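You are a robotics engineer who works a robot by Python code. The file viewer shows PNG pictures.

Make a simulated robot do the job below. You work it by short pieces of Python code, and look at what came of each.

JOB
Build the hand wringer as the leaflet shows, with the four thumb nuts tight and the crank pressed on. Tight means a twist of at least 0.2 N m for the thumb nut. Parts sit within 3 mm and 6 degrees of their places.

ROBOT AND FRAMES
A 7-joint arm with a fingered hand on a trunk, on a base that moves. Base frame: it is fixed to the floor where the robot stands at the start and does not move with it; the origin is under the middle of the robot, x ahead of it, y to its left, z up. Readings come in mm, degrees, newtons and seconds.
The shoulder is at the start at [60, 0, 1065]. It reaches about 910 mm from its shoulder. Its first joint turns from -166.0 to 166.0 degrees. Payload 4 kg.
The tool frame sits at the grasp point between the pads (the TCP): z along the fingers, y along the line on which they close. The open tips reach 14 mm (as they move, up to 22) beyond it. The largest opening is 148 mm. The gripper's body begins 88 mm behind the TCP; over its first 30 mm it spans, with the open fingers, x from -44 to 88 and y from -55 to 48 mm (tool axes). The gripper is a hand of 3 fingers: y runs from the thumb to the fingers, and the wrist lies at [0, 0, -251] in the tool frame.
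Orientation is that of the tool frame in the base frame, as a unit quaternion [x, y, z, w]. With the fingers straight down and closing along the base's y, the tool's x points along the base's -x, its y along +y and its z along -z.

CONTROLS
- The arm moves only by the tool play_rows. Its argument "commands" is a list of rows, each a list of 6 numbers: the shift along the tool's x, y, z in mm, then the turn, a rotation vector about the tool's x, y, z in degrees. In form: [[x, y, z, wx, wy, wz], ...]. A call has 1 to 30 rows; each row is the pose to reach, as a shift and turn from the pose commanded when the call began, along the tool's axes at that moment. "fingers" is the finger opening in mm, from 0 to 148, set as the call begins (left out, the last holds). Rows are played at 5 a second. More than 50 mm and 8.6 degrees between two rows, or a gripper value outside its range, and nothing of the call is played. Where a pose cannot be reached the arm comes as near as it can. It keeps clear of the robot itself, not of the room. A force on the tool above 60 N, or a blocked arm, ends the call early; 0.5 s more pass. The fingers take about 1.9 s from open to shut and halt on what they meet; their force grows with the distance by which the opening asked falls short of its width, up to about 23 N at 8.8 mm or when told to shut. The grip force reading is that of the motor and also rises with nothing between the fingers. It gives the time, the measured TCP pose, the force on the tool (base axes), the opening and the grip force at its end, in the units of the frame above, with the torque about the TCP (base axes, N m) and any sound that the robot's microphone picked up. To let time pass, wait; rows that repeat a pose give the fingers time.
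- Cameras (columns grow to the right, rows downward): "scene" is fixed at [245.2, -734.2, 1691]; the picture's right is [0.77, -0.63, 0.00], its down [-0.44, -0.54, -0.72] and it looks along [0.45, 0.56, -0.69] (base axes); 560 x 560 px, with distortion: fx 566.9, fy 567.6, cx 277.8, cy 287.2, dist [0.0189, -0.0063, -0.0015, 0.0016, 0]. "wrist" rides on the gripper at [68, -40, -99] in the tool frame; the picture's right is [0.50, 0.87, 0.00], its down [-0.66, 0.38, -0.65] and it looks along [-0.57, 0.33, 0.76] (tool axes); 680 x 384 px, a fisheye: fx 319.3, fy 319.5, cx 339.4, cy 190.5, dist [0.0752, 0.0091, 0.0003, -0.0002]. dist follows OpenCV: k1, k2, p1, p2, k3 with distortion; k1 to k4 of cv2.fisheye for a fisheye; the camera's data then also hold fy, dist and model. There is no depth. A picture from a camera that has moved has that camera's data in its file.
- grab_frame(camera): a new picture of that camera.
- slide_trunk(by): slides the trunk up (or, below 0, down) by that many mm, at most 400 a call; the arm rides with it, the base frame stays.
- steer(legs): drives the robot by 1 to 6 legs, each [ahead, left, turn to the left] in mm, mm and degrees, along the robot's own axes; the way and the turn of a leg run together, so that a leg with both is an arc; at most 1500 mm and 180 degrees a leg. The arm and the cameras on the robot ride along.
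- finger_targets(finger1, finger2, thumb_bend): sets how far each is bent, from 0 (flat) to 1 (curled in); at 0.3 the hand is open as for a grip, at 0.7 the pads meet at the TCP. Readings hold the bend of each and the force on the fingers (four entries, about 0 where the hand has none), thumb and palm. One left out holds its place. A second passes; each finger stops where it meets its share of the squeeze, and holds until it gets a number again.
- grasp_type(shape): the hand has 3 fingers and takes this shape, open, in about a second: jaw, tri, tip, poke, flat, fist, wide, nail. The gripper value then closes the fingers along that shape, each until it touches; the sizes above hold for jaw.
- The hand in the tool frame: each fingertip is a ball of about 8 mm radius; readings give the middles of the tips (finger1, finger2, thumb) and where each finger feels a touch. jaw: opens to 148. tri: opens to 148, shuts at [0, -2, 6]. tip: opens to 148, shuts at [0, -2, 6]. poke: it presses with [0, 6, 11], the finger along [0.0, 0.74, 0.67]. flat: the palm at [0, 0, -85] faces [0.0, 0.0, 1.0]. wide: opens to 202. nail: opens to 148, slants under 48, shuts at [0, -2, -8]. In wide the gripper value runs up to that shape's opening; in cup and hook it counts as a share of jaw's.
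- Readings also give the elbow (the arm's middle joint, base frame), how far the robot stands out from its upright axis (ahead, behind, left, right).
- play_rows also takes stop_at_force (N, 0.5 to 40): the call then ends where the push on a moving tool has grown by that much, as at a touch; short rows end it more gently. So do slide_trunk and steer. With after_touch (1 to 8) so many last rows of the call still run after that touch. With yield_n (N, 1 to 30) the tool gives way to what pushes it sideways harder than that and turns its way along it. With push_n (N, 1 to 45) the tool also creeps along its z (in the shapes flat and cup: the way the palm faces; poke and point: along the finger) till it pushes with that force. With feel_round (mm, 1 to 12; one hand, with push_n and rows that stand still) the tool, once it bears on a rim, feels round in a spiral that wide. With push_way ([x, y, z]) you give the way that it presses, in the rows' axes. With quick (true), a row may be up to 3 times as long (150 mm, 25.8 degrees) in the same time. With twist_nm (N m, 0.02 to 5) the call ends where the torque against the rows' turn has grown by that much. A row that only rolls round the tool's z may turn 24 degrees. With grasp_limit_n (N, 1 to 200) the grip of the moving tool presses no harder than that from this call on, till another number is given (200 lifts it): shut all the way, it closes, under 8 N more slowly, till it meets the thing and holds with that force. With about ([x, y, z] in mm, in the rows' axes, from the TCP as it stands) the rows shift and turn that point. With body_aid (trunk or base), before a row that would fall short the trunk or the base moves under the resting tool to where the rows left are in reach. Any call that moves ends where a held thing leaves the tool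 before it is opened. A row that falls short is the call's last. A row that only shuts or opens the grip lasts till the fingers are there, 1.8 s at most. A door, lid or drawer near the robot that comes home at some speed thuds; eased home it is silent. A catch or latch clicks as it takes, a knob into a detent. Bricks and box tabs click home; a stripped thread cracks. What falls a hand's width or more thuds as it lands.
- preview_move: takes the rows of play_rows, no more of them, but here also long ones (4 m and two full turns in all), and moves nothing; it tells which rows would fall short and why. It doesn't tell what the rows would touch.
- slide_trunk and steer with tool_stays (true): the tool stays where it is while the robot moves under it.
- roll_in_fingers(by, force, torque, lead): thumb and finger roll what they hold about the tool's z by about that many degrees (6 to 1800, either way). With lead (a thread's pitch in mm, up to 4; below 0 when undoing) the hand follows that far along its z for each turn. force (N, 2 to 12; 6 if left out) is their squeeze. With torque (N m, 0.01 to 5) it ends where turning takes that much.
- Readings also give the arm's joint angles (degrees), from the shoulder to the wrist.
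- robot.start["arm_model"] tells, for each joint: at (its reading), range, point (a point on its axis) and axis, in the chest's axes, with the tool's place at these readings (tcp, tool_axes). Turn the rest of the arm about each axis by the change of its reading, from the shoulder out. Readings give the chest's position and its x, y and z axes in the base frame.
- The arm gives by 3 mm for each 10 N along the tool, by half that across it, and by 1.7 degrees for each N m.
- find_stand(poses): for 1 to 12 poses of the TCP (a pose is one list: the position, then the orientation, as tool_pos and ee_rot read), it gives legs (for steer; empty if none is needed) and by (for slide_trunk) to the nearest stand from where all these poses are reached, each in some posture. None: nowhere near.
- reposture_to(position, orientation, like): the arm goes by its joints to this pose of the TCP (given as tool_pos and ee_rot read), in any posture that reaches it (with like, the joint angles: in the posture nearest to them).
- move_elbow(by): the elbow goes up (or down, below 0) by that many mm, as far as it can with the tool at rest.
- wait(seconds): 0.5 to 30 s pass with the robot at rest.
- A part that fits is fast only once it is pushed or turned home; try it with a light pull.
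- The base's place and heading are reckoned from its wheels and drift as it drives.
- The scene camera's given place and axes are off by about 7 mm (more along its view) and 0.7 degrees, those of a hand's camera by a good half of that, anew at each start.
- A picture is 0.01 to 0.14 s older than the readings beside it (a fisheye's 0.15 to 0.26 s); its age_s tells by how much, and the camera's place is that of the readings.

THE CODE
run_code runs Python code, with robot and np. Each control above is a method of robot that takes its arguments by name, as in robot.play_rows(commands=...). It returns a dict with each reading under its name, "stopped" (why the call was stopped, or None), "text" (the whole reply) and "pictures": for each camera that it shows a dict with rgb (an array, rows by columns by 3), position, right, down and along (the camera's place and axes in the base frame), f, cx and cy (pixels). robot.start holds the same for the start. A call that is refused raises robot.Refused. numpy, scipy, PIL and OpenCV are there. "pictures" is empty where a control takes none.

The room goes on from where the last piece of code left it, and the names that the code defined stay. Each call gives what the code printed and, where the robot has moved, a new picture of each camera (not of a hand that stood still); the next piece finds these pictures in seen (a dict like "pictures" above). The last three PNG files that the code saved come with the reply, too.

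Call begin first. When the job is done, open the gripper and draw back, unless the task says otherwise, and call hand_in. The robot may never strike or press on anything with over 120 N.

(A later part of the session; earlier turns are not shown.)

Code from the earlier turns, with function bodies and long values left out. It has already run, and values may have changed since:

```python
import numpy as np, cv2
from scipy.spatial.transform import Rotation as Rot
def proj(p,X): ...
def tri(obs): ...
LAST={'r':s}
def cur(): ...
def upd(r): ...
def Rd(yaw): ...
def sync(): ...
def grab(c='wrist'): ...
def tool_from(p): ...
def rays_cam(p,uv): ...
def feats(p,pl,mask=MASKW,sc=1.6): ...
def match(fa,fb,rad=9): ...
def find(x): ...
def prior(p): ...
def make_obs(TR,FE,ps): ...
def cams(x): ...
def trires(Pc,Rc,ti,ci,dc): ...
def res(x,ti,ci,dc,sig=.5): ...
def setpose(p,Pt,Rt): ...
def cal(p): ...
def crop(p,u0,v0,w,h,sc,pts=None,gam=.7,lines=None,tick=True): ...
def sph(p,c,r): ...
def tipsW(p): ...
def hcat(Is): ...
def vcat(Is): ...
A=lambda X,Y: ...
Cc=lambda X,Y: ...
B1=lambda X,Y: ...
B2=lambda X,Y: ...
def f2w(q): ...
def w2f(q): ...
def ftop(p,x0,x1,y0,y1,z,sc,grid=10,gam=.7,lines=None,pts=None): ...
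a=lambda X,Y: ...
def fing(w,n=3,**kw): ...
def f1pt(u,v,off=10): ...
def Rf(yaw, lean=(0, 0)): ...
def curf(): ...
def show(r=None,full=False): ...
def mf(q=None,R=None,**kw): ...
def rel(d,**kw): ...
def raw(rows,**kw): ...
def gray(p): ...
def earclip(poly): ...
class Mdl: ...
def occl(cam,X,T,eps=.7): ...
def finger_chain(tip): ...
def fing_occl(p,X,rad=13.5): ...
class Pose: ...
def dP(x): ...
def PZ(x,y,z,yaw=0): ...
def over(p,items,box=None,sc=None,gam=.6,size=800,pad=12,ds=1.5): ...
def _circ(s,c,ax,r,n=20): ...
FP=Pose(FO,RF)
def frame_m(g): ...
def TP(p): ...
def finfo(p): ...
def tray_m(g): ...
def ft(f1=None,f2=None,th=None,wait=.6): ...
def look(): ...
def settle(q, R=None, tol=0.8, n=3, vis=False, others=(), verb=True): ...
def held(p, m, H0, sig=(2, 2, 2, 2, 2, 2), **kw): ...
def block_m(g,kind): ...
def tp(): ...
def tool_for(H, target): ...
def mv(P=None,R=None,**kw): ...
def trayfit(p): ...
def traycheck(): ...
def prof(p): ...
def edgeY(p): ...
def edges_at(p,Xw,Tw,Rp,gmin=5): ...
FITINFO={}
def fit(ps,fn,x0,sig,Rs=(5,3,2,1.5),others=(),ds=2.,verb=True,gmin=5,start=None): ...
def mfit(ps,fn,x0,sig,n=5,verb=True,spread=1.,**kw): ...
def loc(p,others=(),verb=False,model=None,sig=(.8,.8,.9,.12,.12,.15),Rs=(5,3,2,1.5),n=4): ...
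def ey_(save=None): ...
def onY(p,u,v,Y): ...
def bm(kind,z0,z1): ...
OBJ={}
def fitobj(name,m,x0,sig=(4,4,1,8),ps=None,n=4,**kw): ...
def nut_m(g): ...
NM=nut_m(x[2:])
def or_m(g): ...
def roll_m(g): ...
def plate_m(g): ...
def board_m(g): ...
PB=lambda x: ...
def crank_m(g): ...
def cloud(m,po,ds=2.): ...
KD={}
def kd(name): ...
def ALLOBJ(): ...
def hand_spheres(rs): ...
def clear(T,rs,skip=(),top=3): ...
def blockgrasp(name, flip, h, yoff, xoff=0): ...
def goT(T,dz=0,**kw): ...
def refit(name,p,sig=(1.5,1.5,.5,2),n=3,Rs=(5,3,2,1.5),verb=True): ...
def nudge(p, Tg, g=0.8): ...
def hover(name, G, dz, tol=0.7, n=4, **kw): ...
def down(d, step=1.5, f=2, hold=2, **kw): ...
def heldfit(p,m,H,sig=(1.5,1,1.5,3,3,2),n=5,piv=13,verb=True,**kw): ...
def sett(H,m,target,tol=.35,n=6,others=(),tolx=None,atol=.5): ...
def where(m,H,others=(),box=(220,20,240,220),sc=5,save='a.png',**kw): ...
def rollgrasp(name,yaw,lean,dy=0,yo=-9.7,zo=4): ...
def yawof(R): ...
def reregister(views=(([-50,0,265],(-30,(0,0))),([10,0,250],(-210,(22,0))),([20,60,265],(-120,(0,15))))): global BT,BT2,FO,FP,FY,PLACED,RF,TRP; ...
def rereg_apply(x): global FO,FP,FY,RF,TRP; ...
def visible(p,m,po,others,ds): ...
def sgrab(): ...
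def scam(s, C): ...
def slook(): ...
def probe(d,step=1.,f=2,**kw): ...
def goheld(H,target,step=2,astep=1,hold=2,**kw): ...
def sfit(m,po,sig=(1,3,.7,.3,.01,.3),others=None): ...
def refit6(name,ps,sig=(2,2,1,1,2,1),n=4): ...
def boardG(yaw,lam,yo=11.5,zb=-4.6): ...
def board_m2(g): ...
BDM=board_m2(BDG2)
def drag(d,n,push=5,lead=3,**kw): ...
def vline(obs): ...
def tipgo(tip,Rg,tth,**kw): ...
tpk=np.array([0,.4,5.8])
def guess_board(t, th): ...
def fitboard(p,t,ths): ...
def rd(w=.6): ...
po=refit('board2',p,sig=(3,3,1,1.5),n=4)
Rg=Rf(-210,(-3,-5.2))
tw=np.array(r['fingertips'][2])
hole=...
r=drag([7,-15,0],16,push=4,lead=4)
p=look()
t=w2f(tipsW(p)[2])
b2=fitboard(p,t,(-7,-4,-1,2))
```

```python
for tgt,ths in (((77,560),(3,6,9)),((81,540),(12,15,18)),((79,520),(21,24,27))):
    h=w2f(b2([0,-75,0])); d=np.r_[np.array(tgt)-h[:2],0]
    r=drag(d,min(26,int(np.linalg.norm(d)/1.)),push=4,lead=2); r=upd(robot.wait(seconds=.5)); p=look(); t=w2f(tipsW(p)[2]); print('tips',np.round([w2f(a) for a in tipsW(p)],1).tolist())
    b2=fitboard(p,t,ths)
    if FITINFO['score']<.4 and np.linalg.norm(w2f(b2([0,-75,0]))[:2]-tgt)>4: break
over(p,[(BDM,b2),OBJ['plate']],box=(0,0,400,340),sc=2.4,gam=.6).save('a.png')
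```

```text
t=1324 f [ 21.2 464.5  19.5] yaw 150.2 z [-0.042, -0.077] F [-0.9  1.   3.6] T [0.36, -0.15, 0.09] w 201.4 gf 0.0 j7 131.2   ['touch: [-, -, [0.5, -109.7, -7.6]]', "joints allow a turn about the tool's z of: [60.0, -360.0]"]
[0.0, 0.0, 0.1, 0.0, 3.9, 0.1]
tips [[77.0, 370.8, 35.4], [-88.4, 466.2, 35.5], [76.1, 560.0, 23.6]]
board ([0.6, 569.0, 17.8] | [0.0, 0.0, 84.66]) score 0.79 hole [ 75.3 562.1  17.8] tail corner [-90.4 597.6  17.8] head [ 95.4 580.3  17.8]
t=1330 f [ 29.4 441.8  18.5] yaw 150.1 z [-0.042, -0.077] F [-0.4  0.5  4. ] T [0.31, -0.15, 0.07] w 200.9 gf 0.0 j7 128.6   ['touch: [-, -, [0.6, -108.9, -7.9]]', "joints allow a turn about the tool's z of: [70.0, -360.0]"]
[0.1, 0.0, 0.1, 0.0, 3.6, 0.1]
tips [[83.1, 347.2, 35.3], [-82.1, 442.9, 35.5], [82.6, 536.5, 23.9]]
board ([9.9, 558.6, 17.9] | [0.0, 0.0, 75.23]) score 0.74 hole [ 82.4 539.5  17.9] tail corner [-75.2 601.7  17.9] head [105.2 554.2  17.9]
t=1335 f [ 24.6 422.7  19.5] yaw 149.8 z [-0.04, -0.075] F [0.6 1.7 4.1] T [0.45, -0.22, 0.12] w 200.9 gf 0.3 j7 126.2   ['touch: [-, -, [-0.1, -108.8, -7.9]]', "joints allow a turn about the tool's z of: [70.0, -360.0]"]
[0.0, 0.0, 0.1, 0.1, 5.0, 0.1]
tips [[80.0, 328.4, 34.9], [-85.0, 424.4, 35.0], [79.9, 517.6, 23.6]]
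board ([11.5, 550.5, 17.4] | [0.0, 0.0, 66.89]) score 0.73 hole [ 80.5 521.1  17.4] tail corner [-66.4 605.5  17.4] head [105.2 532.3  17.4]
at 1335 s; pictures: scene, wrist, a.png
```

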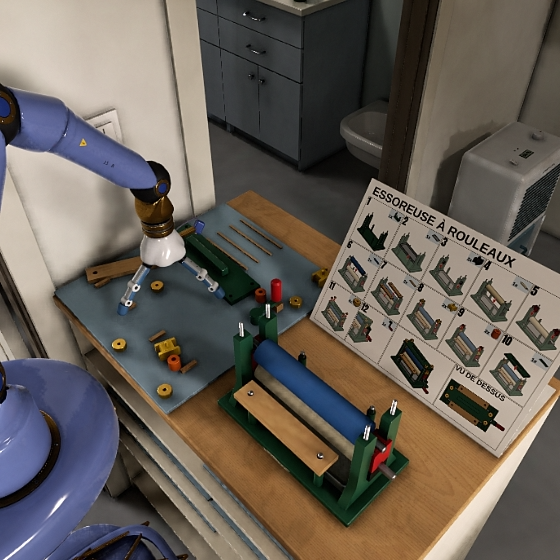

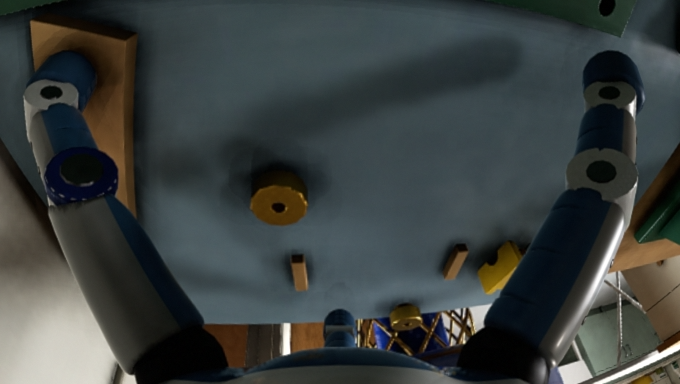

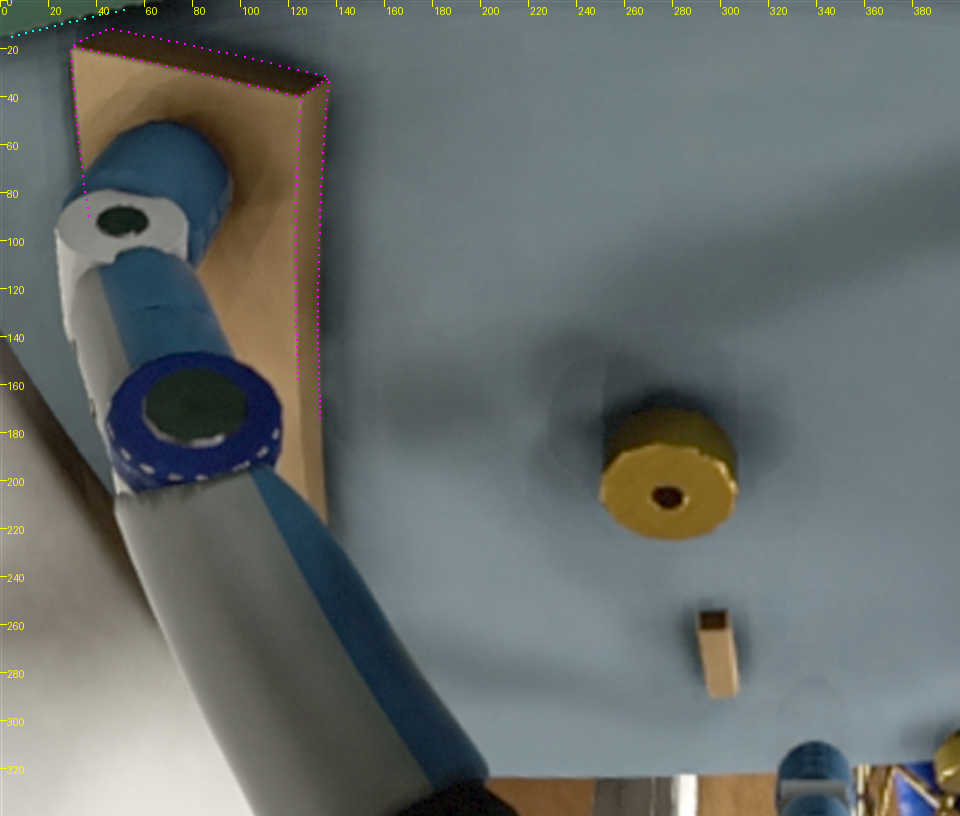

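```python
for tgt,ths in (((76,500),(29,32,35)),((73,480),(37,40,43)),((70,464),(43,46,49))):
    h=w2f(b2([0,-75,0])); d=np.r_[np.array(tgt)-h[:2],0]
    r=drag(d,min(26,int(np.linalg.norm(d)/1.)),push=4,lead=2); r=upd(robot.wait(seconds=.5)); p=look(); t=w2f(tipsW(p)[2]); print('tips',np.round([w2f(a) for a in tipsW(p)],1).tolist())
    b2=fitboard(p,t,ths)
r=down(-30,step=2,f=None)
if r['stopped']: down(-30,step=2,f=None)
mf([0,440,150],Rf(-180),quiet=True); mf([0,450,150],Rf(-90),quiet=True)
r=upd(robot.grasp_type(shape='jaw'))
mf([10,470,150],Rf(0),quiet=True,hold=3); p=look(); b2=refit('board2',p,sig=(3,3,.7,2),n=6); OBJ['board2']=(BDM,b2); print(FP.inv()*b2); KD.clear()
over(p,[(BDM,b2),OBJ['plate'],OBJ['nut3']],box=(0,0,680,384),sc=2).save('a.png')
```

```text
t=1340 f [ 21.2 401.   19.8] yaw 149.8 z [-0.041, -0.077] F [0.1 1.6 3.8] T [0.42, -0.23, 0.02] w 201.5 gf 0.1 j7 123.7   ['touch: [-, -, [0.1, -107.6, -7.9]]', "joints allow a turn about the tool's z of: [70.0, -360.0]"]
[0.0, 0.0, 0.1, 0.0, 4.9, 0.1]
tips [[76.7, 307.5, 35.2], [-88.2, 403.6, 35.2], [76.8, 496.8, 23.9]]
board ([13.0, 537.7, 18.1] | [0.0, 0.0, 58.07]) score 0.45 hole [ 76.7 498.   18.1] tail corner [-55.6 604.   18.1] head [102.8 505.3  18.1]
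t=1345 f [ 17.2 383.3  19.2] yaw 149.9 z [-0.041, -0.077] F [0.5 2.  4.3] T [0.38, -0.21, 0.1] w 201.5 gf 0.1 j7 121.4   ['touch: [-, -, [0.1, -109.4, -8.4]]', "joints allow a turn about the tool's z of: [80.0, -360.0]"]
[0.0, 0.0, 0.0, 0.0, 4.2, 0.1]
tips [[72.3, 289.8, 35.1], [-92.7, 385.7, 35.1], [72.1, 479.0, 23.4]]
board ([15.0, 534.1, 17.0] | [0.0, 0.0, 52.92]) score 0.77 hole [ 74.9 488.8  17. ] tail corner [-47.3 606.3  17. ] head [101.5 493.8  17. ]
t=1351 f [ 12.1 358.   16.6] yaw 149.8 z [-0.05, -0.087] F [-0.3 -0.5  0.3] T [-0.01, 0.0, 0.01] w 199.2 gf 0.1 j7 119.0   ["joints allow a turn about the tool's z of: [80.0, -360.0]"]
[0.1, 0.0, 0.0, 0.1, 0.0, 0.0]
tips [[66.8, 263.7, 33.6], [-98.0, 360.1, 33.9], [66.8, 452.2, 18.8]]
board ([14.1, 508.2, 19.0] | [0.0, 0.0, 48.99]) score 0.10 hole [ 70.7 459.   19. ] tail corner [-43.2 584.6  19. ] head [ 97.6 462.1  19. ]
t=1355 f [ 10.6 354.4  45.6] yaw 149.8 z [-0.049, -0.09] F [-0.1  0.3 -0.1] T [0.0, 0.03, -0.02] w 199.2 gf 0.0 j7 120.2   ['mean force: [-0.4, -0.07, 0.36]', "joints allow a turn about the tool's z of: [80.0, -360.0]"]
mfit [2.85, -1.99, 0.31, 3.1] sd [0.24, 0.25, 0.46, 0.11] n 476 score 0.10
([17.4, 509.1, 19.3] | [0.0, 0.0, 52.1])
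at 1364 s; pictures: scene, wrist, a.png
```

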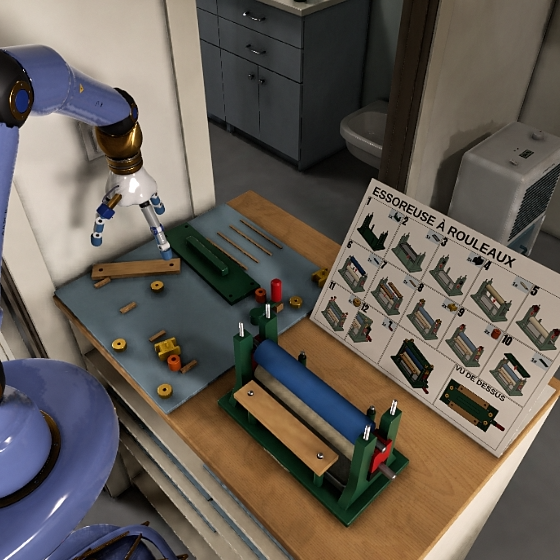

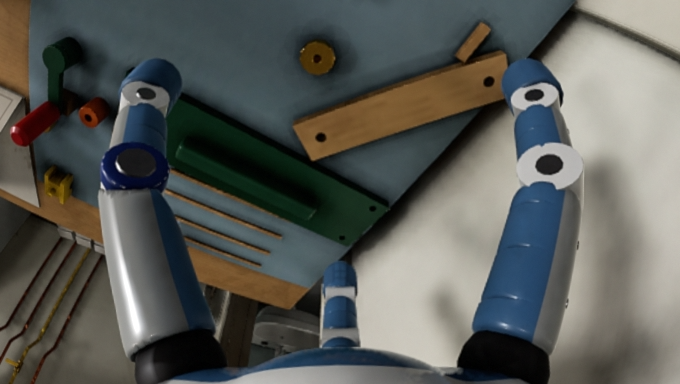

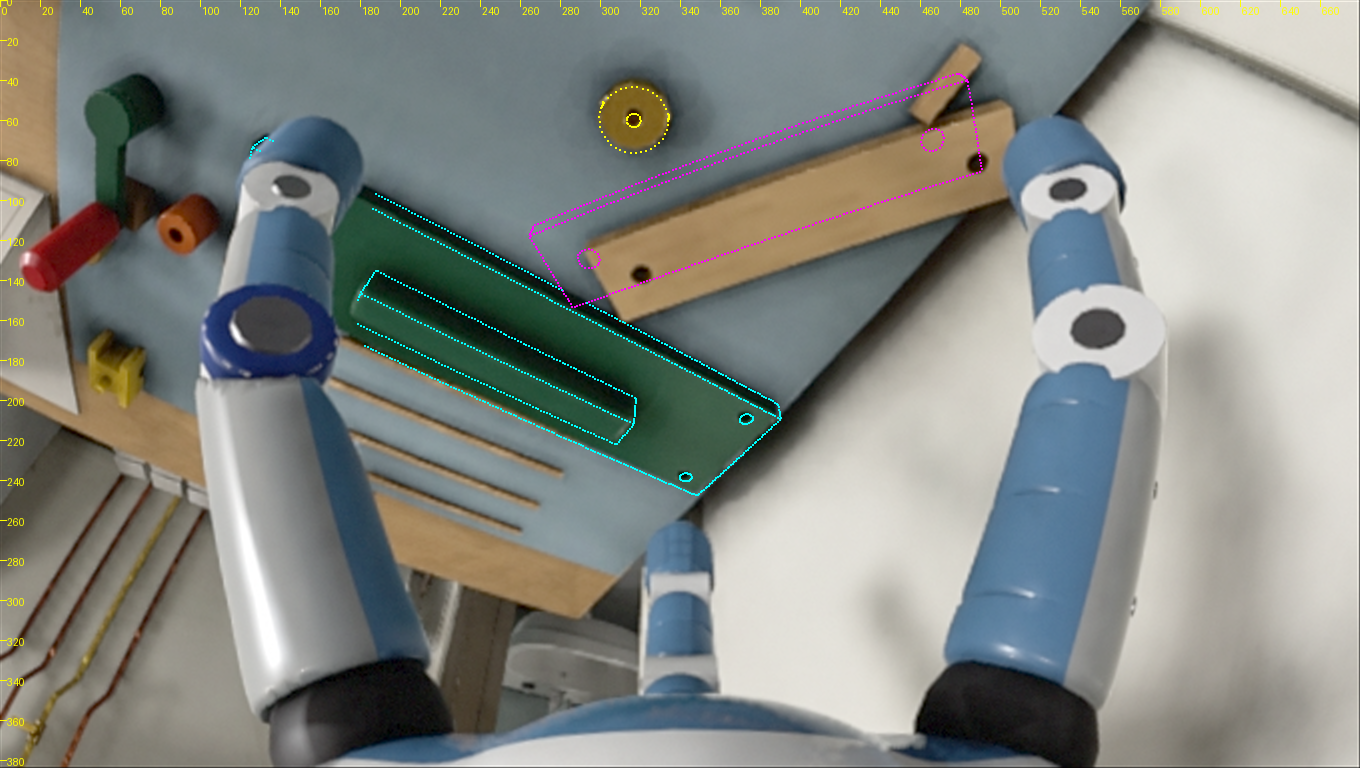

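```python
OBJ['board2']=(BDM,FP*PZ(15,534,17.5,53)); b2=refit('board2',p,sig=(3,3,.7,2),n=6); OBJ['board2']=(BDM,b2); print(FP.inv()*b2); KD.clear()
OBJ['plate']=(OBJ['plate'][0],refit('plate',p)); print(FP.inv()*OBJ['plate'][1])
# move the modelled wall and switch to where they were measured
FIX=Mdl()
for y_ in (245,344,445.5,547.5): FIX.box(-80,-45,y_-5,y_+5,8,15)
FIX.box(147,167,232,254,8,25); FIX.box(-141,330,611,621,0,520); FIX.box(-220,-141,598,621,0,520); FIX.box(7,85,603,611,252,330); FIX.box(22,70,590,611,268,315)
for x_ in (187,226,256,295): FIX.box(x_-3,x_+3,370,505,8,15)
def boardG2(yaw,lam,yo,zb,along=0):
    R=Rd(yaw)*Rot.from_euler('x',lam,degrees=True); return Pose(np.array([0,along,zb])-R.apply([0,yo,6.2]),R)
for al in (0,-10,-20):
    GT=boardG2(-90,0,1.5,-.5,al); T=b2*GT; print(al,FP.inv()*T,yawof(T.R),clear(T,(66,66,33),top=4))
```

```text
mfit [-1.65, -0.08, 0.22, -0.82] sd [0.14, 0.12, 0.27, 0.04] n 437 score 0.88
([14.1, 532.6, 17.7] | [0.0, 0.0, 52.18])
mfit [-0.97, -1.29, -1.09, -0.27] sd [0.13, 0.12, 0.17, 0.04] n 858 score 0.69
([140.0, 446.2, 19.3] | [0.0, 0.0, -4.36])
0 ([13.2, 531.4, 23.4] | [180.0, 0.0, 142.18]) -37.81858176452522 [(2.6, 'board2', 'f2.2'), (4.7, 'fix', 'f1.2'), (19.0, 'plate', 'f2.2'), (31.3, 'nut3', 'f3.2')]
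-10 ([21.1, 525.3, 23.4] | [180.0, 0.0, 142.18]) -37.81858176452522 [(2.5, 'board2', 'f1.2'), (10.8, 'fix', 'f1.2'), (10.9, 'plate', 'f2.2'), (23.0, 'nut3', 'f3.2')]
-20 ([29.0, 519.2, 23.4] | [180.0, 0.0, 142.18]) -37.81858176452522 [(2.5, 'board2', 'f1.2'), (2.7, 'plate', 'f2.2'), (15.0, 'nut3', 'f3.2'), (16.9, 'fix', 'f1.2')]
at 1364 s; pictures: none, as the robot has not moved
```

```python
GT=boardG2(-90,0,1.5,-.5,-10); T=b2*GT
ft(.385,.385,.575,wait=0)
r=goT(T,dz=60,step=20,hold=3); r=upd(robot.wait(seconds=.5)); print(r['fingertips'],r['elbow'])
goT(T,dz=28,step=4,hold=2,quiet=True)
p,po,e=hover('board2',GT,22,sig=(1.5,1.5,.7,1),tol=.8); OBJ['board2']=(BDM,po)
r=down(27,step=1,f=3); p=look(); po=refit('board2',p,sig=(1.5,1.5,1,1)); print(FP.inv()*po,TP(p).inv()*po); print(np.round(po.inv()(tipsW(p)),1),r['finger forces'],r.get('touch'))
over(p,[(BDM,po)],box=(120,0,560,330),sc=2).save('a.png')
```

```text
tips [[58.8, 33.1, 6.0], [-59.7, 34.5, 6.6], [-0.1, -46.1, 10.9]] ff [0.0, 0.0, 0.0, 0.1, 0.2, 0.1] None 
t=1367 f [ 19.4 525.   84.9] yaw -37.6 z [-0.0, 0.004] F [-0.5 -0.2  0. ] T [0.03, -0.01, 0.01] w 72.9 gf 0.1 j7 -14.8   ['mean force: [0.24, -0.04, -0.22]', "joints allow a turn about the tool's z of: [230.0, -200.0]"]
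[[57.8, 34.2, 6.3], [-58.4, 34.8, 5.9], [-0.5, -32.3, 5.7]] [395.7, -21.3, 1381.9]
hover 1 err [ 0.3 -0.6 -1.2] [0.1 0.3 0. ] thing ([13.7, 533.5, 17.7] | [0.0, 0.0, 52.34]) score 0.81
t=1377 f [ 21.2 526.2  21.6] yaw -37.8 z [0.005, -0.004] F [-0.7 -0.5  3.7] T [-0.06, 0.07, -0.02] w 72.1 gf 1.5 j7 -13.9 | stop: stopped in row 27: the force on the tool changed by as much as was asked; the commanded pose now lies on the row's line, as far along as the tool got ['touch: [-, -, [1.3, -32.9, 15.1]]', "joints allow a turn about the tool's z of: [230.0, -200.0]", "stopped in row 27: the force on the tool changed by as much as was asked; the commanded pose now lies on the row's line, as far along as the tool got"]
mfit [-0.51, 0.27, 1.2, -0.05] sd [0.04, 0.15, 0.1, 0.03] n 371 score 0.87
([13.2, 533.3, 18.9] | [0.0, 0.0, 52.28]) ([10.1, 0.9, 4.3] | [-179.66, -0.0, 90.02])
[[ 33.3  47.7  -2.3]
 [ 33.9 -68.5  -1.2]
 [-32.1  -9.9  -1.7]] [0.1, 0.1, 0.1, 0.0, 3.2, 0.1] [None, None, [1.3, -32.9, 15.1]]
at 1377 s; pictures: scene, wrist, a.png
```

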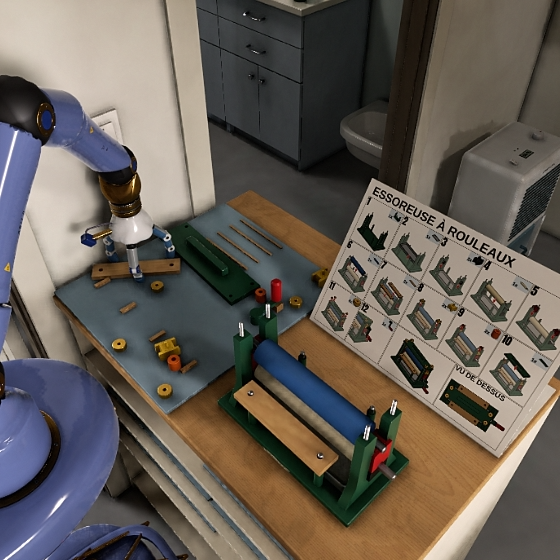

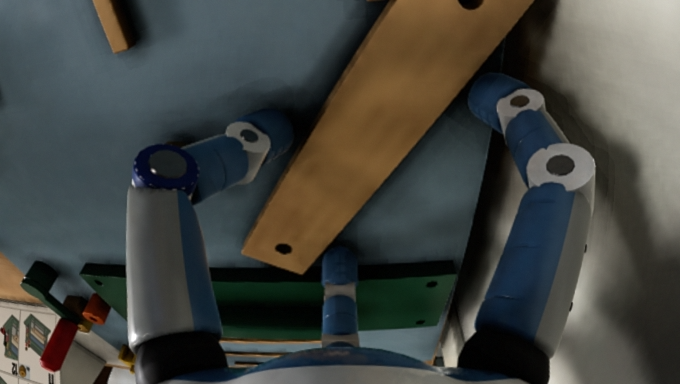

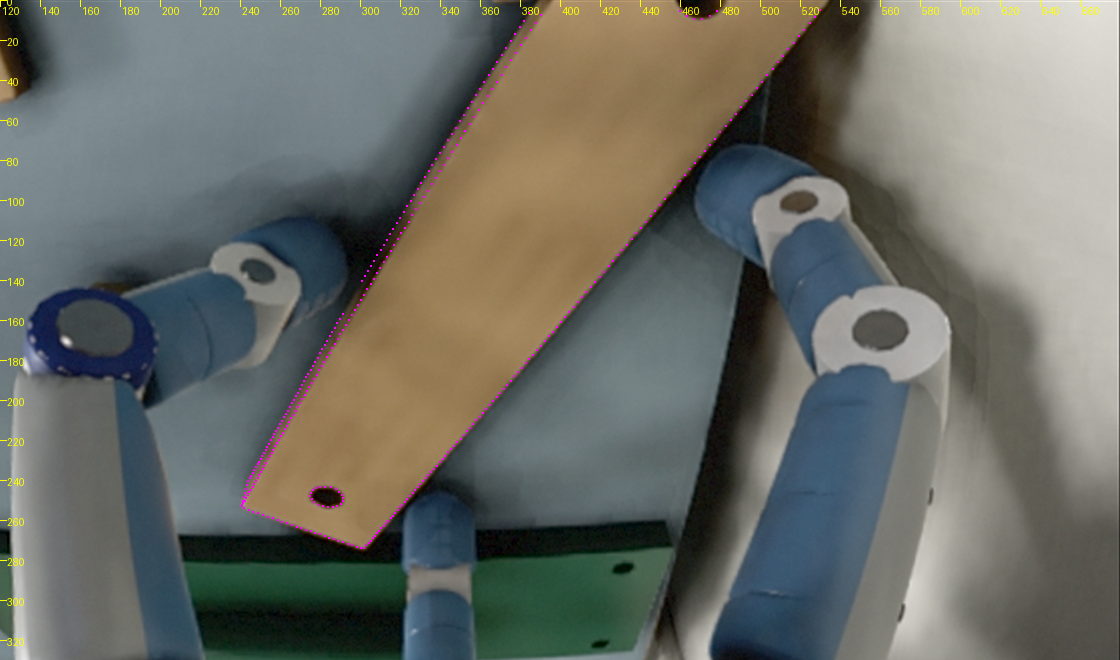

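```python
H0=TP(p).inv()*po
r=down(-1.2,step=.4,f=None); rd(.5)
ft(.42,.42,.595)
ft(.425,.425,.64)
r=down(-14,step=.8,f=None); print(r['finger forces'],r['fingertips'],r.get('touch'))
p=look(); H=heldfit(p,BDM,Pose(H0.P+[0,1.5,0.5],H0.R),sig=(2,1.5,1.5,1,4,1),piv=0,n=8); print(H0,H)
over(p,[(BDM,TP(p)*H)],box=(200,0,400,320),sc=3).save('a.png')
```

```text
t=1378 f [ 21.5 526.9  24.1] yaw -37.6 z [0.006, -0.0] F [-0.1 -0.5  0.6] T [0.0, 0.01, 0.0] w 73.5 gf 0.0 j7 -13.9   ['mean force: [0.06, 0.11, 0.77]', "joints allow a turn about the tool's z of: [230.0, -200.0]"]
tip [  1.9 502.2  17.5] [0.5, -31.5, 6.5] ['mean force: [-0.2, 0.07, -0.13]'] [0.1, 0.1, 0.0, 0.0, 0.0, 0.0] None
tips [[51.5, 30.2, 5.5], [-53.1, 29.8, 5.4], [0.2, -29.1, 6.3]] ff [0.0, 0.1, 0.0, 0.0, 0.1, 0.0] None 
tips [[51.5, 30.2, 5.5], [-53.1, 29.8, 5.4], [-0.1, -21.3, 6.5]] ff [5.4, 5.7, 0.1, 0.1, 10.3, 0.1] [[51.5, 23.6, 5.9], [-52.1, 24.1, 6.8], [-0.2, -15.5, 5.7]] 
t=1386 f [ 20.2 526.1  38. ] yaw -37.6 z [0.006, -0.0] F [ 0.2 -0.1 -0.6] T [0.02, -0.01, 0.0] w 57.9 gf 10.4 j7 -14.0   ['mean force: [-0.04, -0.19, -0.66]', 'touch: [[52.0, 24.3, 7.6], [-52.0, 23.8, 7.3], [0.0, -15.7, 5.9]]', "joints allow a turn about the tool's z of: [230.0, -200.0]"]
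[5.2, 5.2, 0.0, 0.0, 10.5, 0.0] [[51.5, 30.2, 5.5], [-52.0, 29.6, 6.4], [-0.1, -21.3, 6.5]] [[52.0, 24.3, 7.6], [-52.0, 23.8, 7.3], [0.0, -15.7, 5.9]]
mfit [0.1, -1.31, -2.96, -0.31, -11.98, -0.3] sd [0.05, 0.3, 0.12, 0.12, 0.31, 0.04] n 386 score 0.81
([10.1, 0.9, 4.3] | [-179.66, -0.0, 90.02]) ([8.8, 2.5, 7.7] | [-179.93, 11.98, 90.37])
at 1386 s; pictures: scene, wrist, a.png
```

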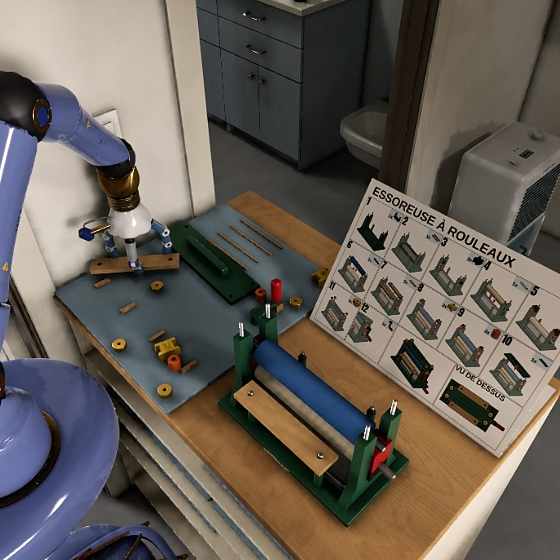

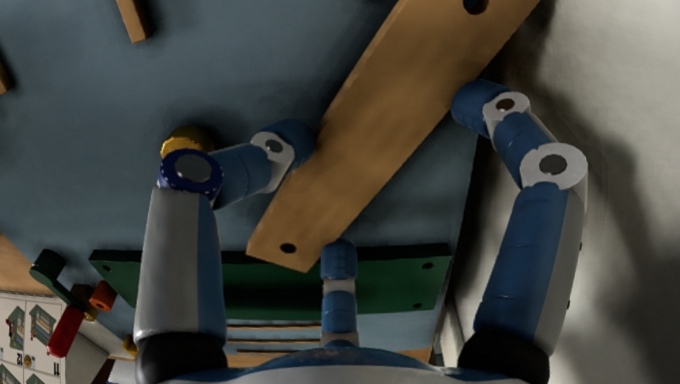

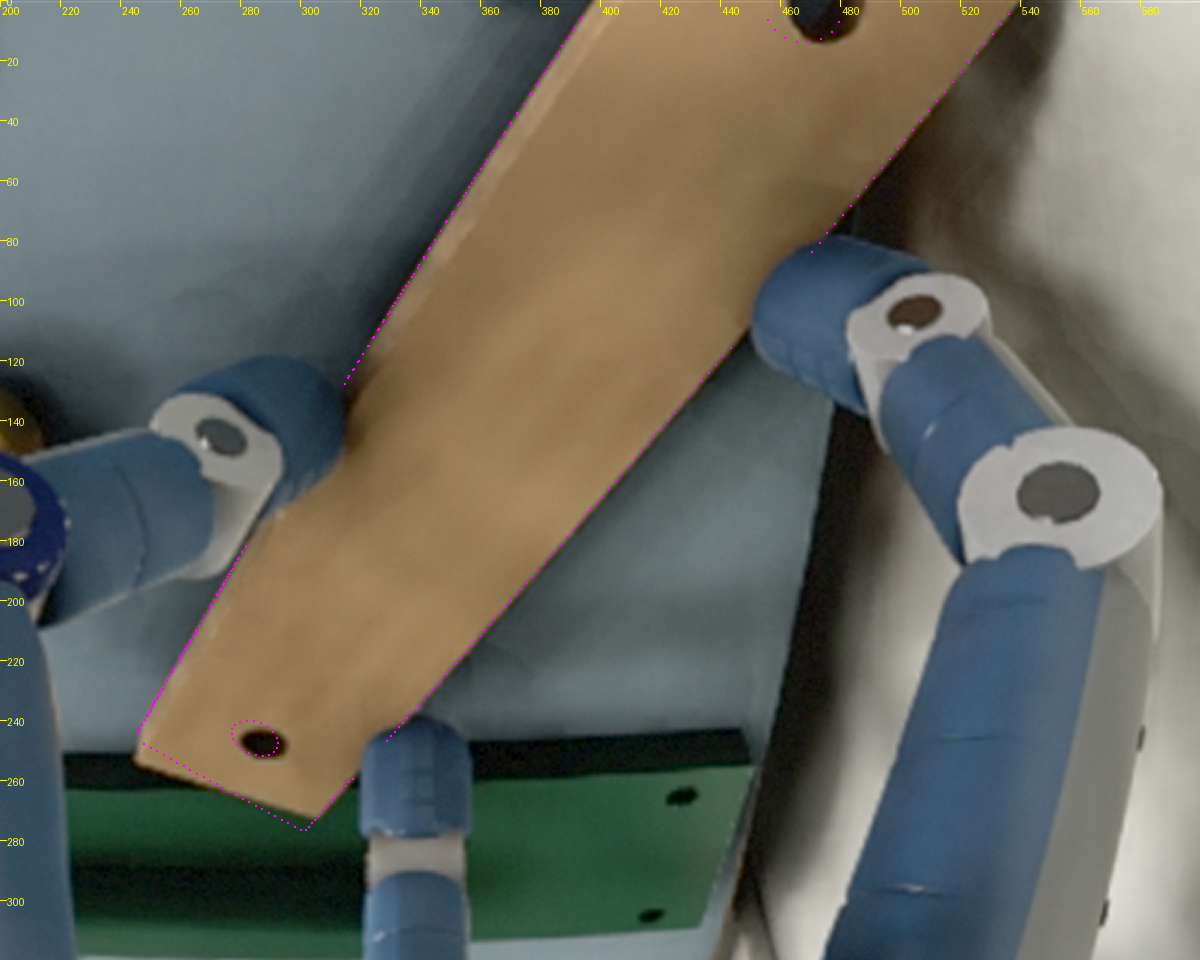

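```python
H=heldfit(p,BDM,Pose(H0.P+[0,3,1.],H0.R),sig=(1,1.5,1,1,1.5,1),piv=0,n=6,Rs=(3,2,1.5)); print(H)
del OBJ['board2']; KD.clear()
down(-25,step=2,f=None)
mf([10,490,70],step=8,quiet=True)
q,Rq=tool_for(H,PZ(-62.5,420,65)); mf(q,Rq,step=10,astep=4,hold=2)
p=look(); H=heldfit(p,BDM,H,sig=(1,1.5,1,1,1.5,1),piv=0,n=4,Rs=(3,2,1.5)); print(H,FP.inv()*TP(p)*H,LAST['r']['finger forces'])
over(p,[(BDM,TP(p)*H),(FIX,FP),OBJ['yel1']],box=(120,0,480,340),sc=2.4).save('a.png')
```

```text
mfit [0.03, 0.14, -0.51, -0.13, 2.92, -0.31] sd [0.05, 0.14, 0.16, 0.11, 0.27, 0.06] n 383 score 0.77
([10.3, 3.9, 5.8] | [-179.8, -2.92, 90.31])
t=1389 f [ 21.2 526.9  63.1] yaw -37.6 z [0.006, -0.0] F [ 0.2 -0.3 -0.6] T [0.0, 0.0, -0.03] w 57.9 gf 10.8 j7 -13.9   ['mean force: [0.08, -0.14, 0.05]', 'touch: [[51.6, 23.6, 6.5], [-52.2, 23.9, 7.3], [0.4, -15.8, 5.9]]', "joints allow a turn about the tool's z of: [230.0, -200.0]"]
t=1393 f [-22.9 457.4  71.5] yaw -59.3 z [0.022, 0.001] F [-0.9  0.3  0.3] T [0.0, 0.02, -0.02] w 55.6 gf 0.1 j7 0.8 | stop: stopped in row 8: the held thing left the tool; the commanded pose is now the measured one ["joints allow a turn about the tool's z of: [220.0, -220.0]", 'stopped in row 8: the held thing left the tool; the commanded pose is now the measured one']
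mfit [-1.28, 0.25, 0.16, -0.88, -0.32, -0.24] sd [0.22, 0.38, 0.59, 0.36, 0.77, 0.18] n 354 score 0.06
([10.5, 2.7, 5.5] | [179.31, -2.6, 90.55]) ([-25.5, 467.8, 66.0] | [-1.28, 1.53, 30.14]) [0.0, 0.0, 0.0, 0.1, 0.0, 0.0]
at 1393 s; pictures: scene, wrist, a.png
```

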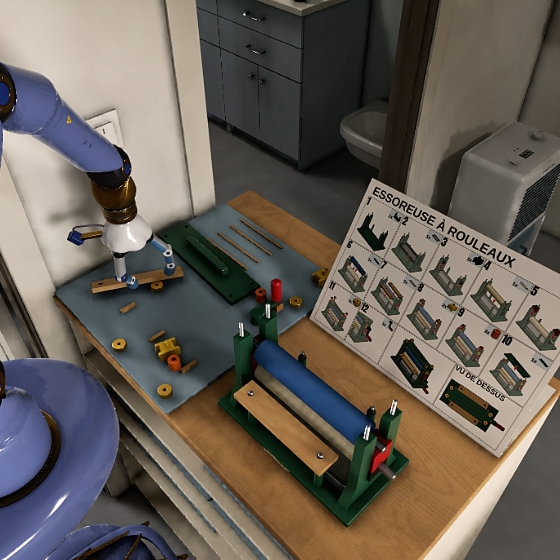

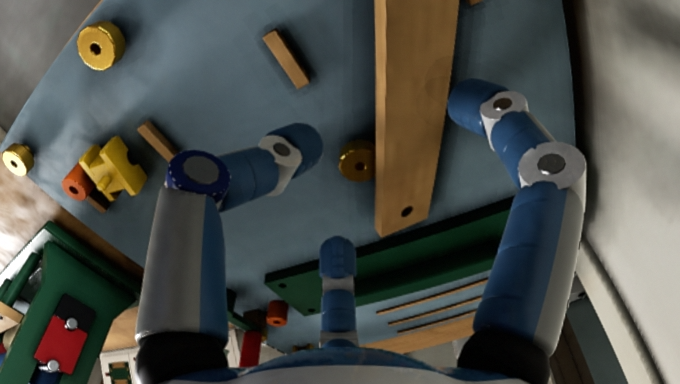

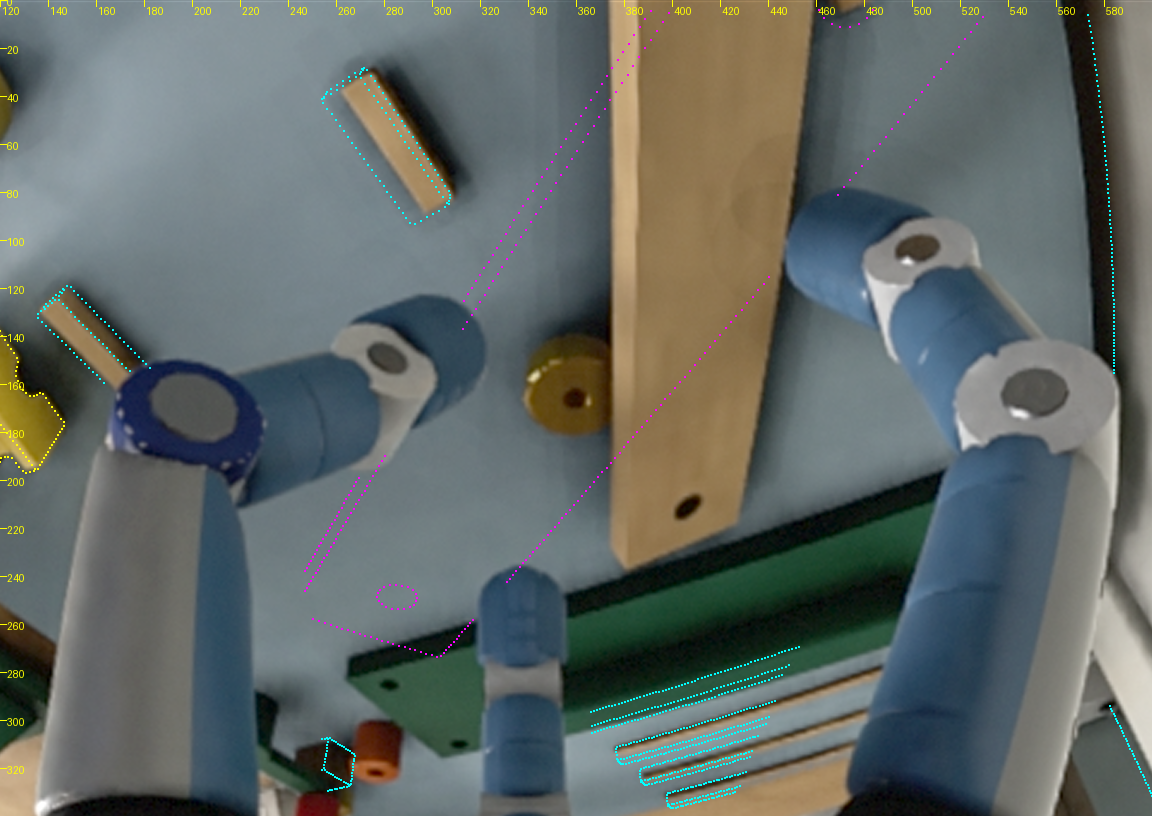

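```python
print(LAST['r']['text'])
ft(.3,.3,.3,wait=0)
ps=[]
for q,R_ in (([-30,470,150],Rf(-60)),([0,460,150],Rf(0)),([0,450,150],Rf(60))):
    mf(q,R_,hold=3,quiet=True); ps.append(look())
hcat([ftop(p,-140,130,400,610,18,3,grid=10) for p in ps]).save('a.png')
```

```text
clock: 1392.6
tool_pos: [555.4, 86.5, 931.5]
ee_rot: [0.463, 0.887, 0.006, 0.009]
contact_force: [-0.9, 0.2, 0.3]
wrist_torque: [0.0, 0.02, -0.02]
grip_width: 55.6
grasp_force: 0.1
shape: fingers
bend: [0.42, 0.42, 0.64]
finger forces: [0.0, 0.0, 0.0, 0.1, 0.0, 0.0]
fingertips: [[51.5, 30.2, 5.5], [-52.0, 29.6, 6.4], [-1.1, -18.5, 6.4]]
joint angles: [-38.2, 30.7, -2.5, 111.7, 1.1, 36.6, 0.8]
elbow: [367.9, -46.1, 1418.5]
joints allow a turn about the tool's z of: [220.0, -220.0]
trunk travel left (down, up): [-580.0, 10.0]
robot x, y, heading: [147.0, -169.8, 0.2]
stands out: [488.0, 310.0, 335.0, 278.0]
chest position: [146.4, -171.6, 1145.1]
chest axes: [[1.0, 0.0091, 0.0001], [-0.0091, 1.0, 0.0], [-0.0001, 0.0, 1.0]]
stopped in row 8: the held thing left the tool; the commanded pose is now the measured one
tips [[68.7, 40.8, 7.6], [-65.9, 39.1, 7.3], [-0.1, -70.2, 8.6]] ff [0.0, 0.0, 0.1, 0.0, 0.0, 0.1] None
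at 1400 s; pictures: scene, wrist, a.png
```

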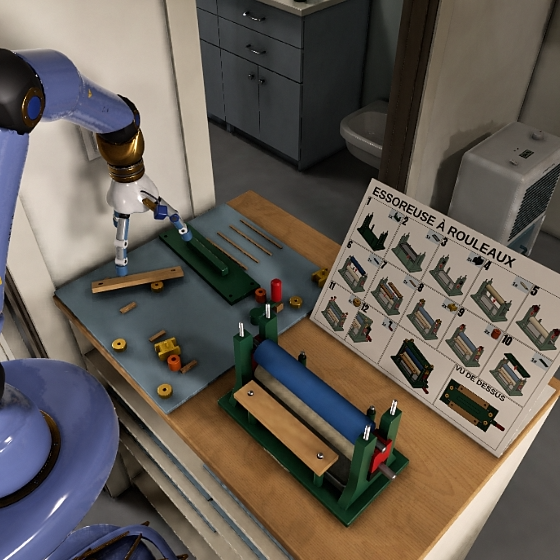

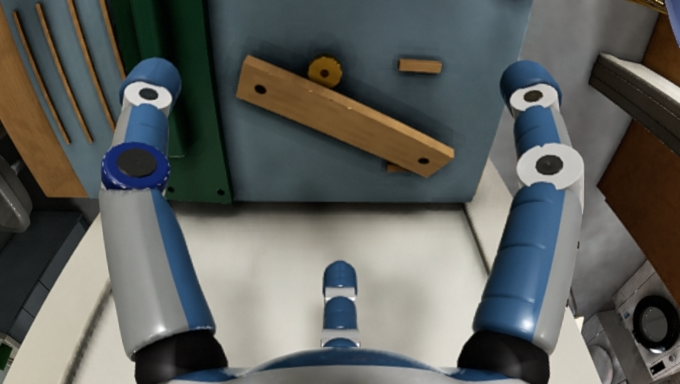

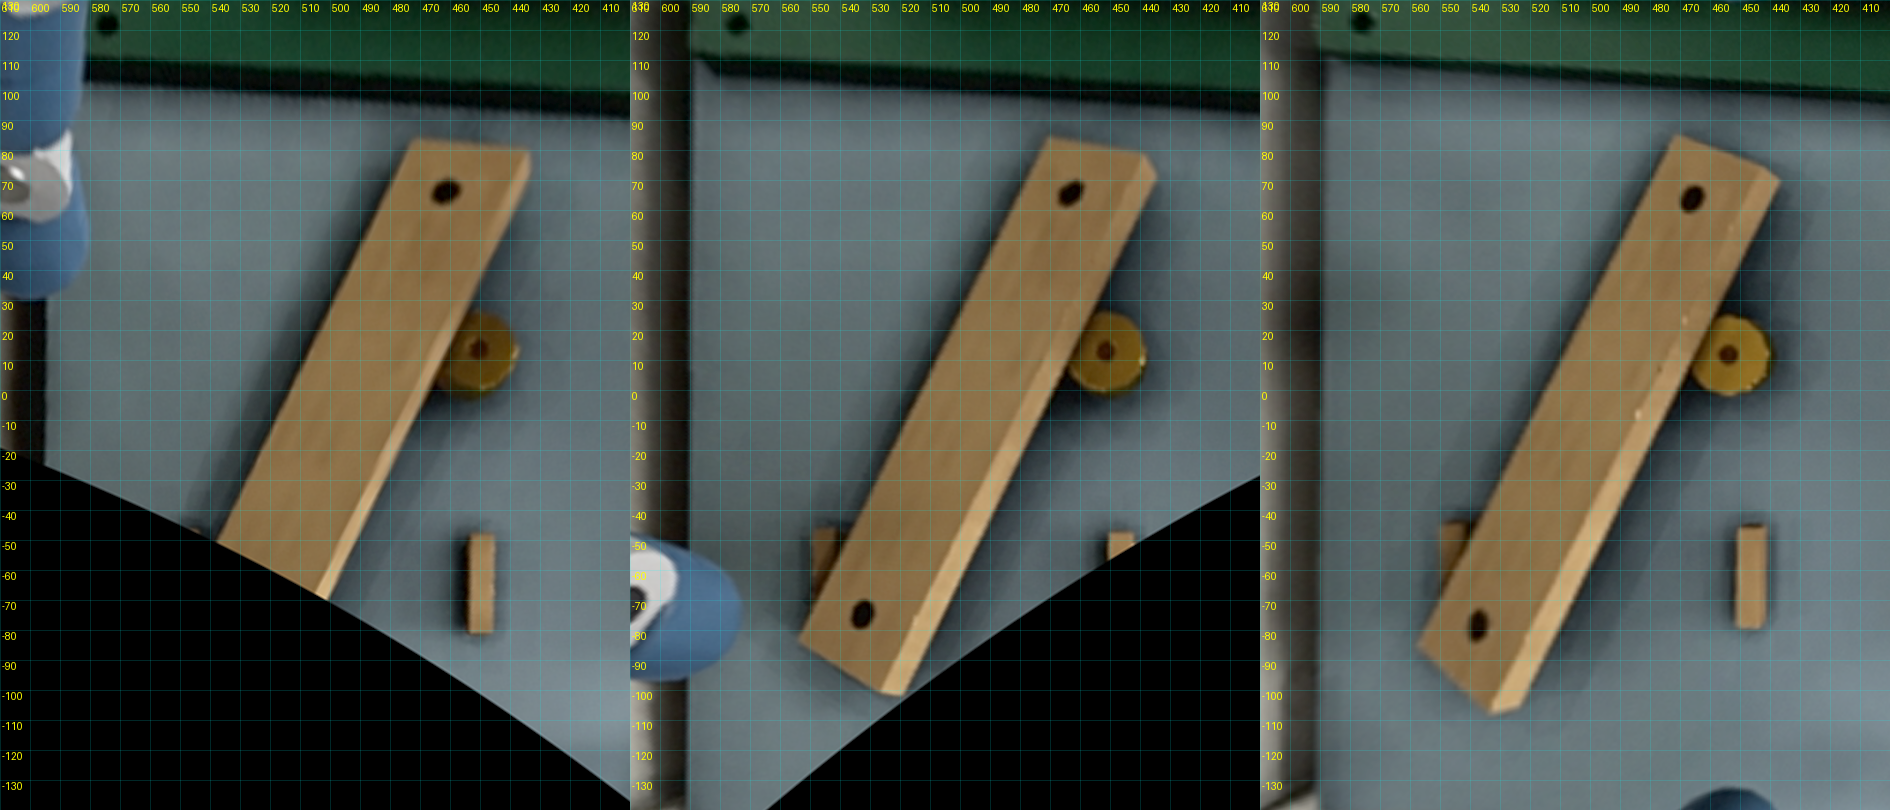

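```python
h1=tri([(p,*proj(p,f2w([x,y,18]))[0]) for p,(x,y) in zip(ps,((66,461.5),(65.7,463),(63.7,466)))]); h2=tri([(p,*proj(p,f2w([x,y,18]))[0]) for p,(x,y) in zip(ps[1:],((-74.7,532.5),(-78.3,537.3)))])
a=w2f(h1[0]); b=w2f(h2[0]); print(a,b,np.linalg.norm(a-b))
yaw=np.degrees(np.arctan2(-(b-a)[0],(b-a)[1])); best=None
for tl in (15,22,28):
    OBJ['board2']=(BDM,FP*Pose((a+b)/2,Rot.from_euler('z',yaw,degrees=True)*Rot.from_euler('y',tl,degrees=True))); po=refit6('board2',ps,sig=(1.5,1.5,1.5,1,3,1),n=4)
    if best is None or FITINFO['score']>best[0]: best=(FITINFO['score'],po)
b2=best[1]; OBJ['board2']=(BDM,b2); KD.clear()
for c in ((20,93.3),(-20,93.3),(20,-93.3),(-20,-93.3)): print(c,w2f(b2([c[0],c[1],0])),w2f(b2([c[0],c[1],-9.46])))
n3=refit('nut3',ps[1]); print(FP.inv()*n3)
vcat([over(p,[(BDM,b2),(NM,n3)],size=1000,pad=20) for p in ps[1:]]).save('a.png')
```

```text
[ 61.9 462.6  24.4] [-74.2 526.9  31.3] 150.69711166667014
mfit [0.19, -0.11, 0.47, 2.65, 7.0, 0.72] sd [0.06, 0.08, 0.08, 0.09, 0.14, 0.07] n 1304 score 0.60
board2 ([-6.0, 495.0, 28.2] | [2.95, 21.98, 65.65])
mfit [0.14, -0.11, 0.48, 2.6, 0.05, 0.88] sd [0.06, 0.08, 0.08, 0.08, 0.13, 0.07] n 1304 score 0.60
board2 ([-6.0, 495.0, 28.2] | [2.96, 22.03, 65.65])
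mfit [0.09, -0.11, 0.49, 2.56, -5.91, 1.02] sd [0.07, 0.08, 0.07, 0.08, 0.13, 0.08] n 1304 score 0.60
board2 ([-6.0, 495.0, 28.2] | [2.96, 22.07, 65.65])
(20, 93.3) [-82.5 551.9  25.2] [-84.4 548.9  16.4]
(-20, 93.3) [-97.8 518.2  40.2] [-99.7 515.1  31.4]
(20, -93.3) [ 85.8 471.8  16.3] [ 83.9 468.8   7.5]
(-20, -93.3) [ 70.5 438.   31.3] [ 68.6 435.   22.5]
mfit [-1.2, -0.18, 0.08, -0.01] sd [0.21, 0.13, 0.48, 1.92] n 66 score 0.78
([10.7, 450.9, 8.1] | [0.0, 0.0, -0.01])
at 1400 s; pictures: a.png
```

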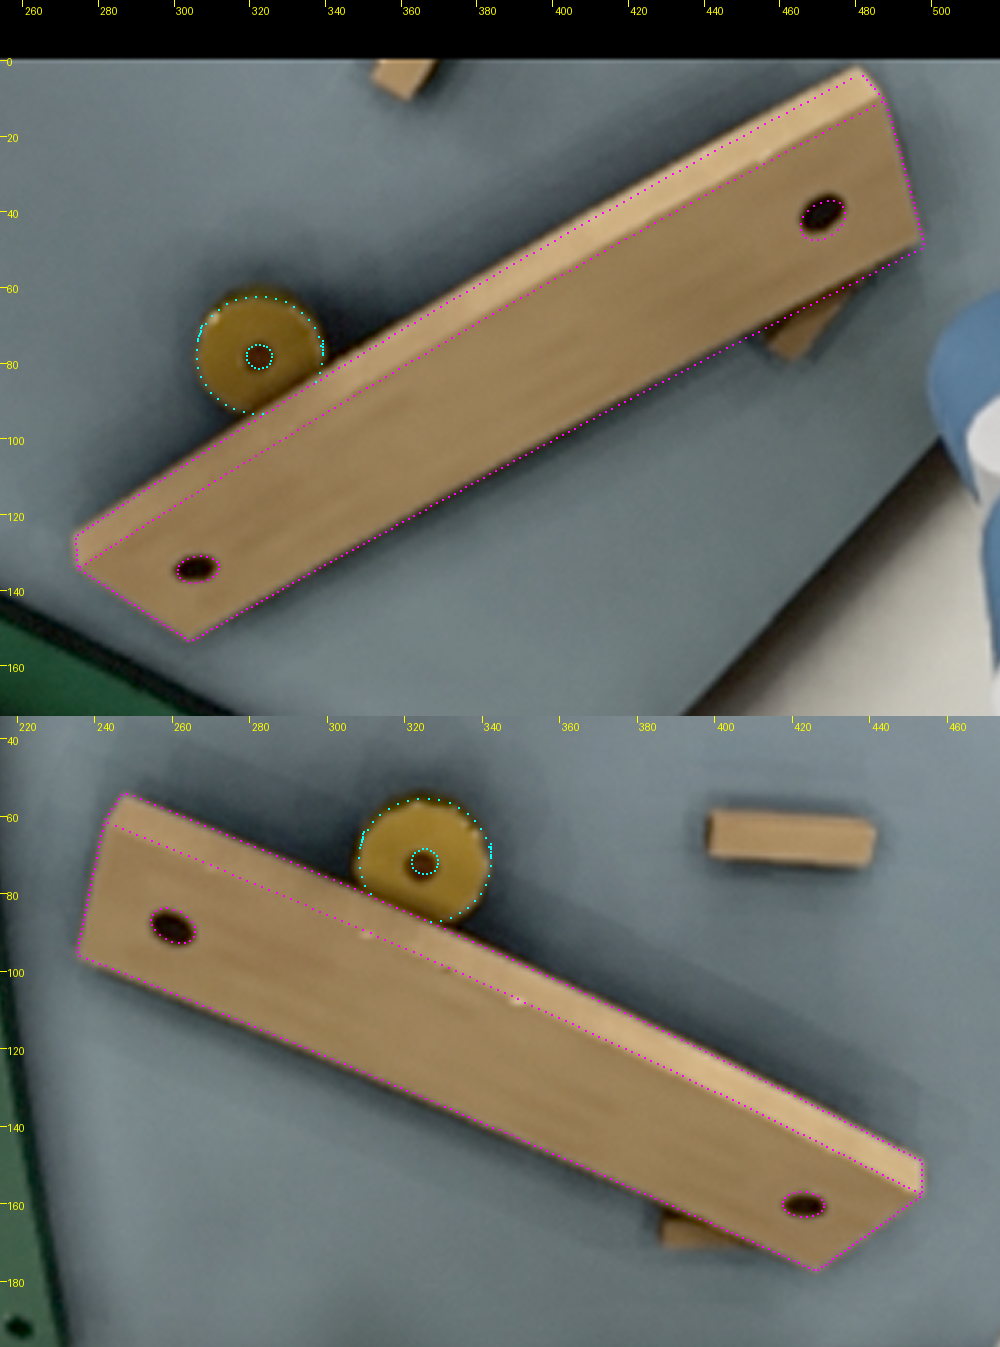

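```python
OBJ['nut3']=(NM,n3); KD.clear()
mf([0,440,150],Rf(-60),quiet=True); mf([0,450,140],Rf(-204.3),quiet=True)
r=upd(robot.grasp_type(shape='jaw')); r=fing(110,n=6); print(r['fingertips'],r['joint angles'][6])
BF=FP*PZ(-6,495,0,65.65)   # level frame under the board: x across (toward the wall), y along (toward the tail)
def bt(ac,al,z): return Pose(BF([ac,al,z]),Rf(-204.35))
T=bt(-37+31.5,-9,23.3); print(w2f(T.P),clear(T,(63,63,63),top=5)); print(clear(bt(-37+31.5+33,-9,23.3),(63,63,63),skip=('board2',),top=4))
goT(T,dz=50,step=15,hold=3); p=look(); print(np.round(BF.inv()(tipsW(p)),1),BF.inv()(b2([-20,0,-9.46])))
over(p,[(BDM,b2),(NM,n3)],box=(0,0,680,384),sc=2).save('a.png')
```

```text
[[54.4, 31.0, 6.0], [-54.3, 31.7, 6.0], [0.3, -62.9, 6.3]] 126.9
[ -0.1 486.3  23.3] [(5.0, 'board2', 'f1.2'), (10.0, 'nut3', 'f1.2'), (20.7, 'fix', 'f2.2'), (53.6, 'plate', 'f1.2'), (inf, 'crank', 'f1.0')]
[(21.9, 'nut3', 'f1.2'), (22.5, 'fix', 'f3.2'), (42.5, 'plate', 'f1.2'), (inf, 'crank', 'f1.0')]
t=1414 f [ -0.9 485.8  74. ] yaw 155.7 z [0.0, 0.002] F [-0.  -0.6  0.6] T [0.05, 0.01, 0.0] w 106.0 gf 0.1 j7 127.8   ['mean force: [0.0, -0.13, -0.17]', "joints allow a turn about the tool's z of: [70.0, -360.0]"]
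[[-36.1 -63.6  68.1]
 [-36.9  45.1  68.2]
 [ 57.8  -9.4  68. ]] [-22.1   0.5  27. ]
at 1414 s; pictures: scene, wrist, a.png
```

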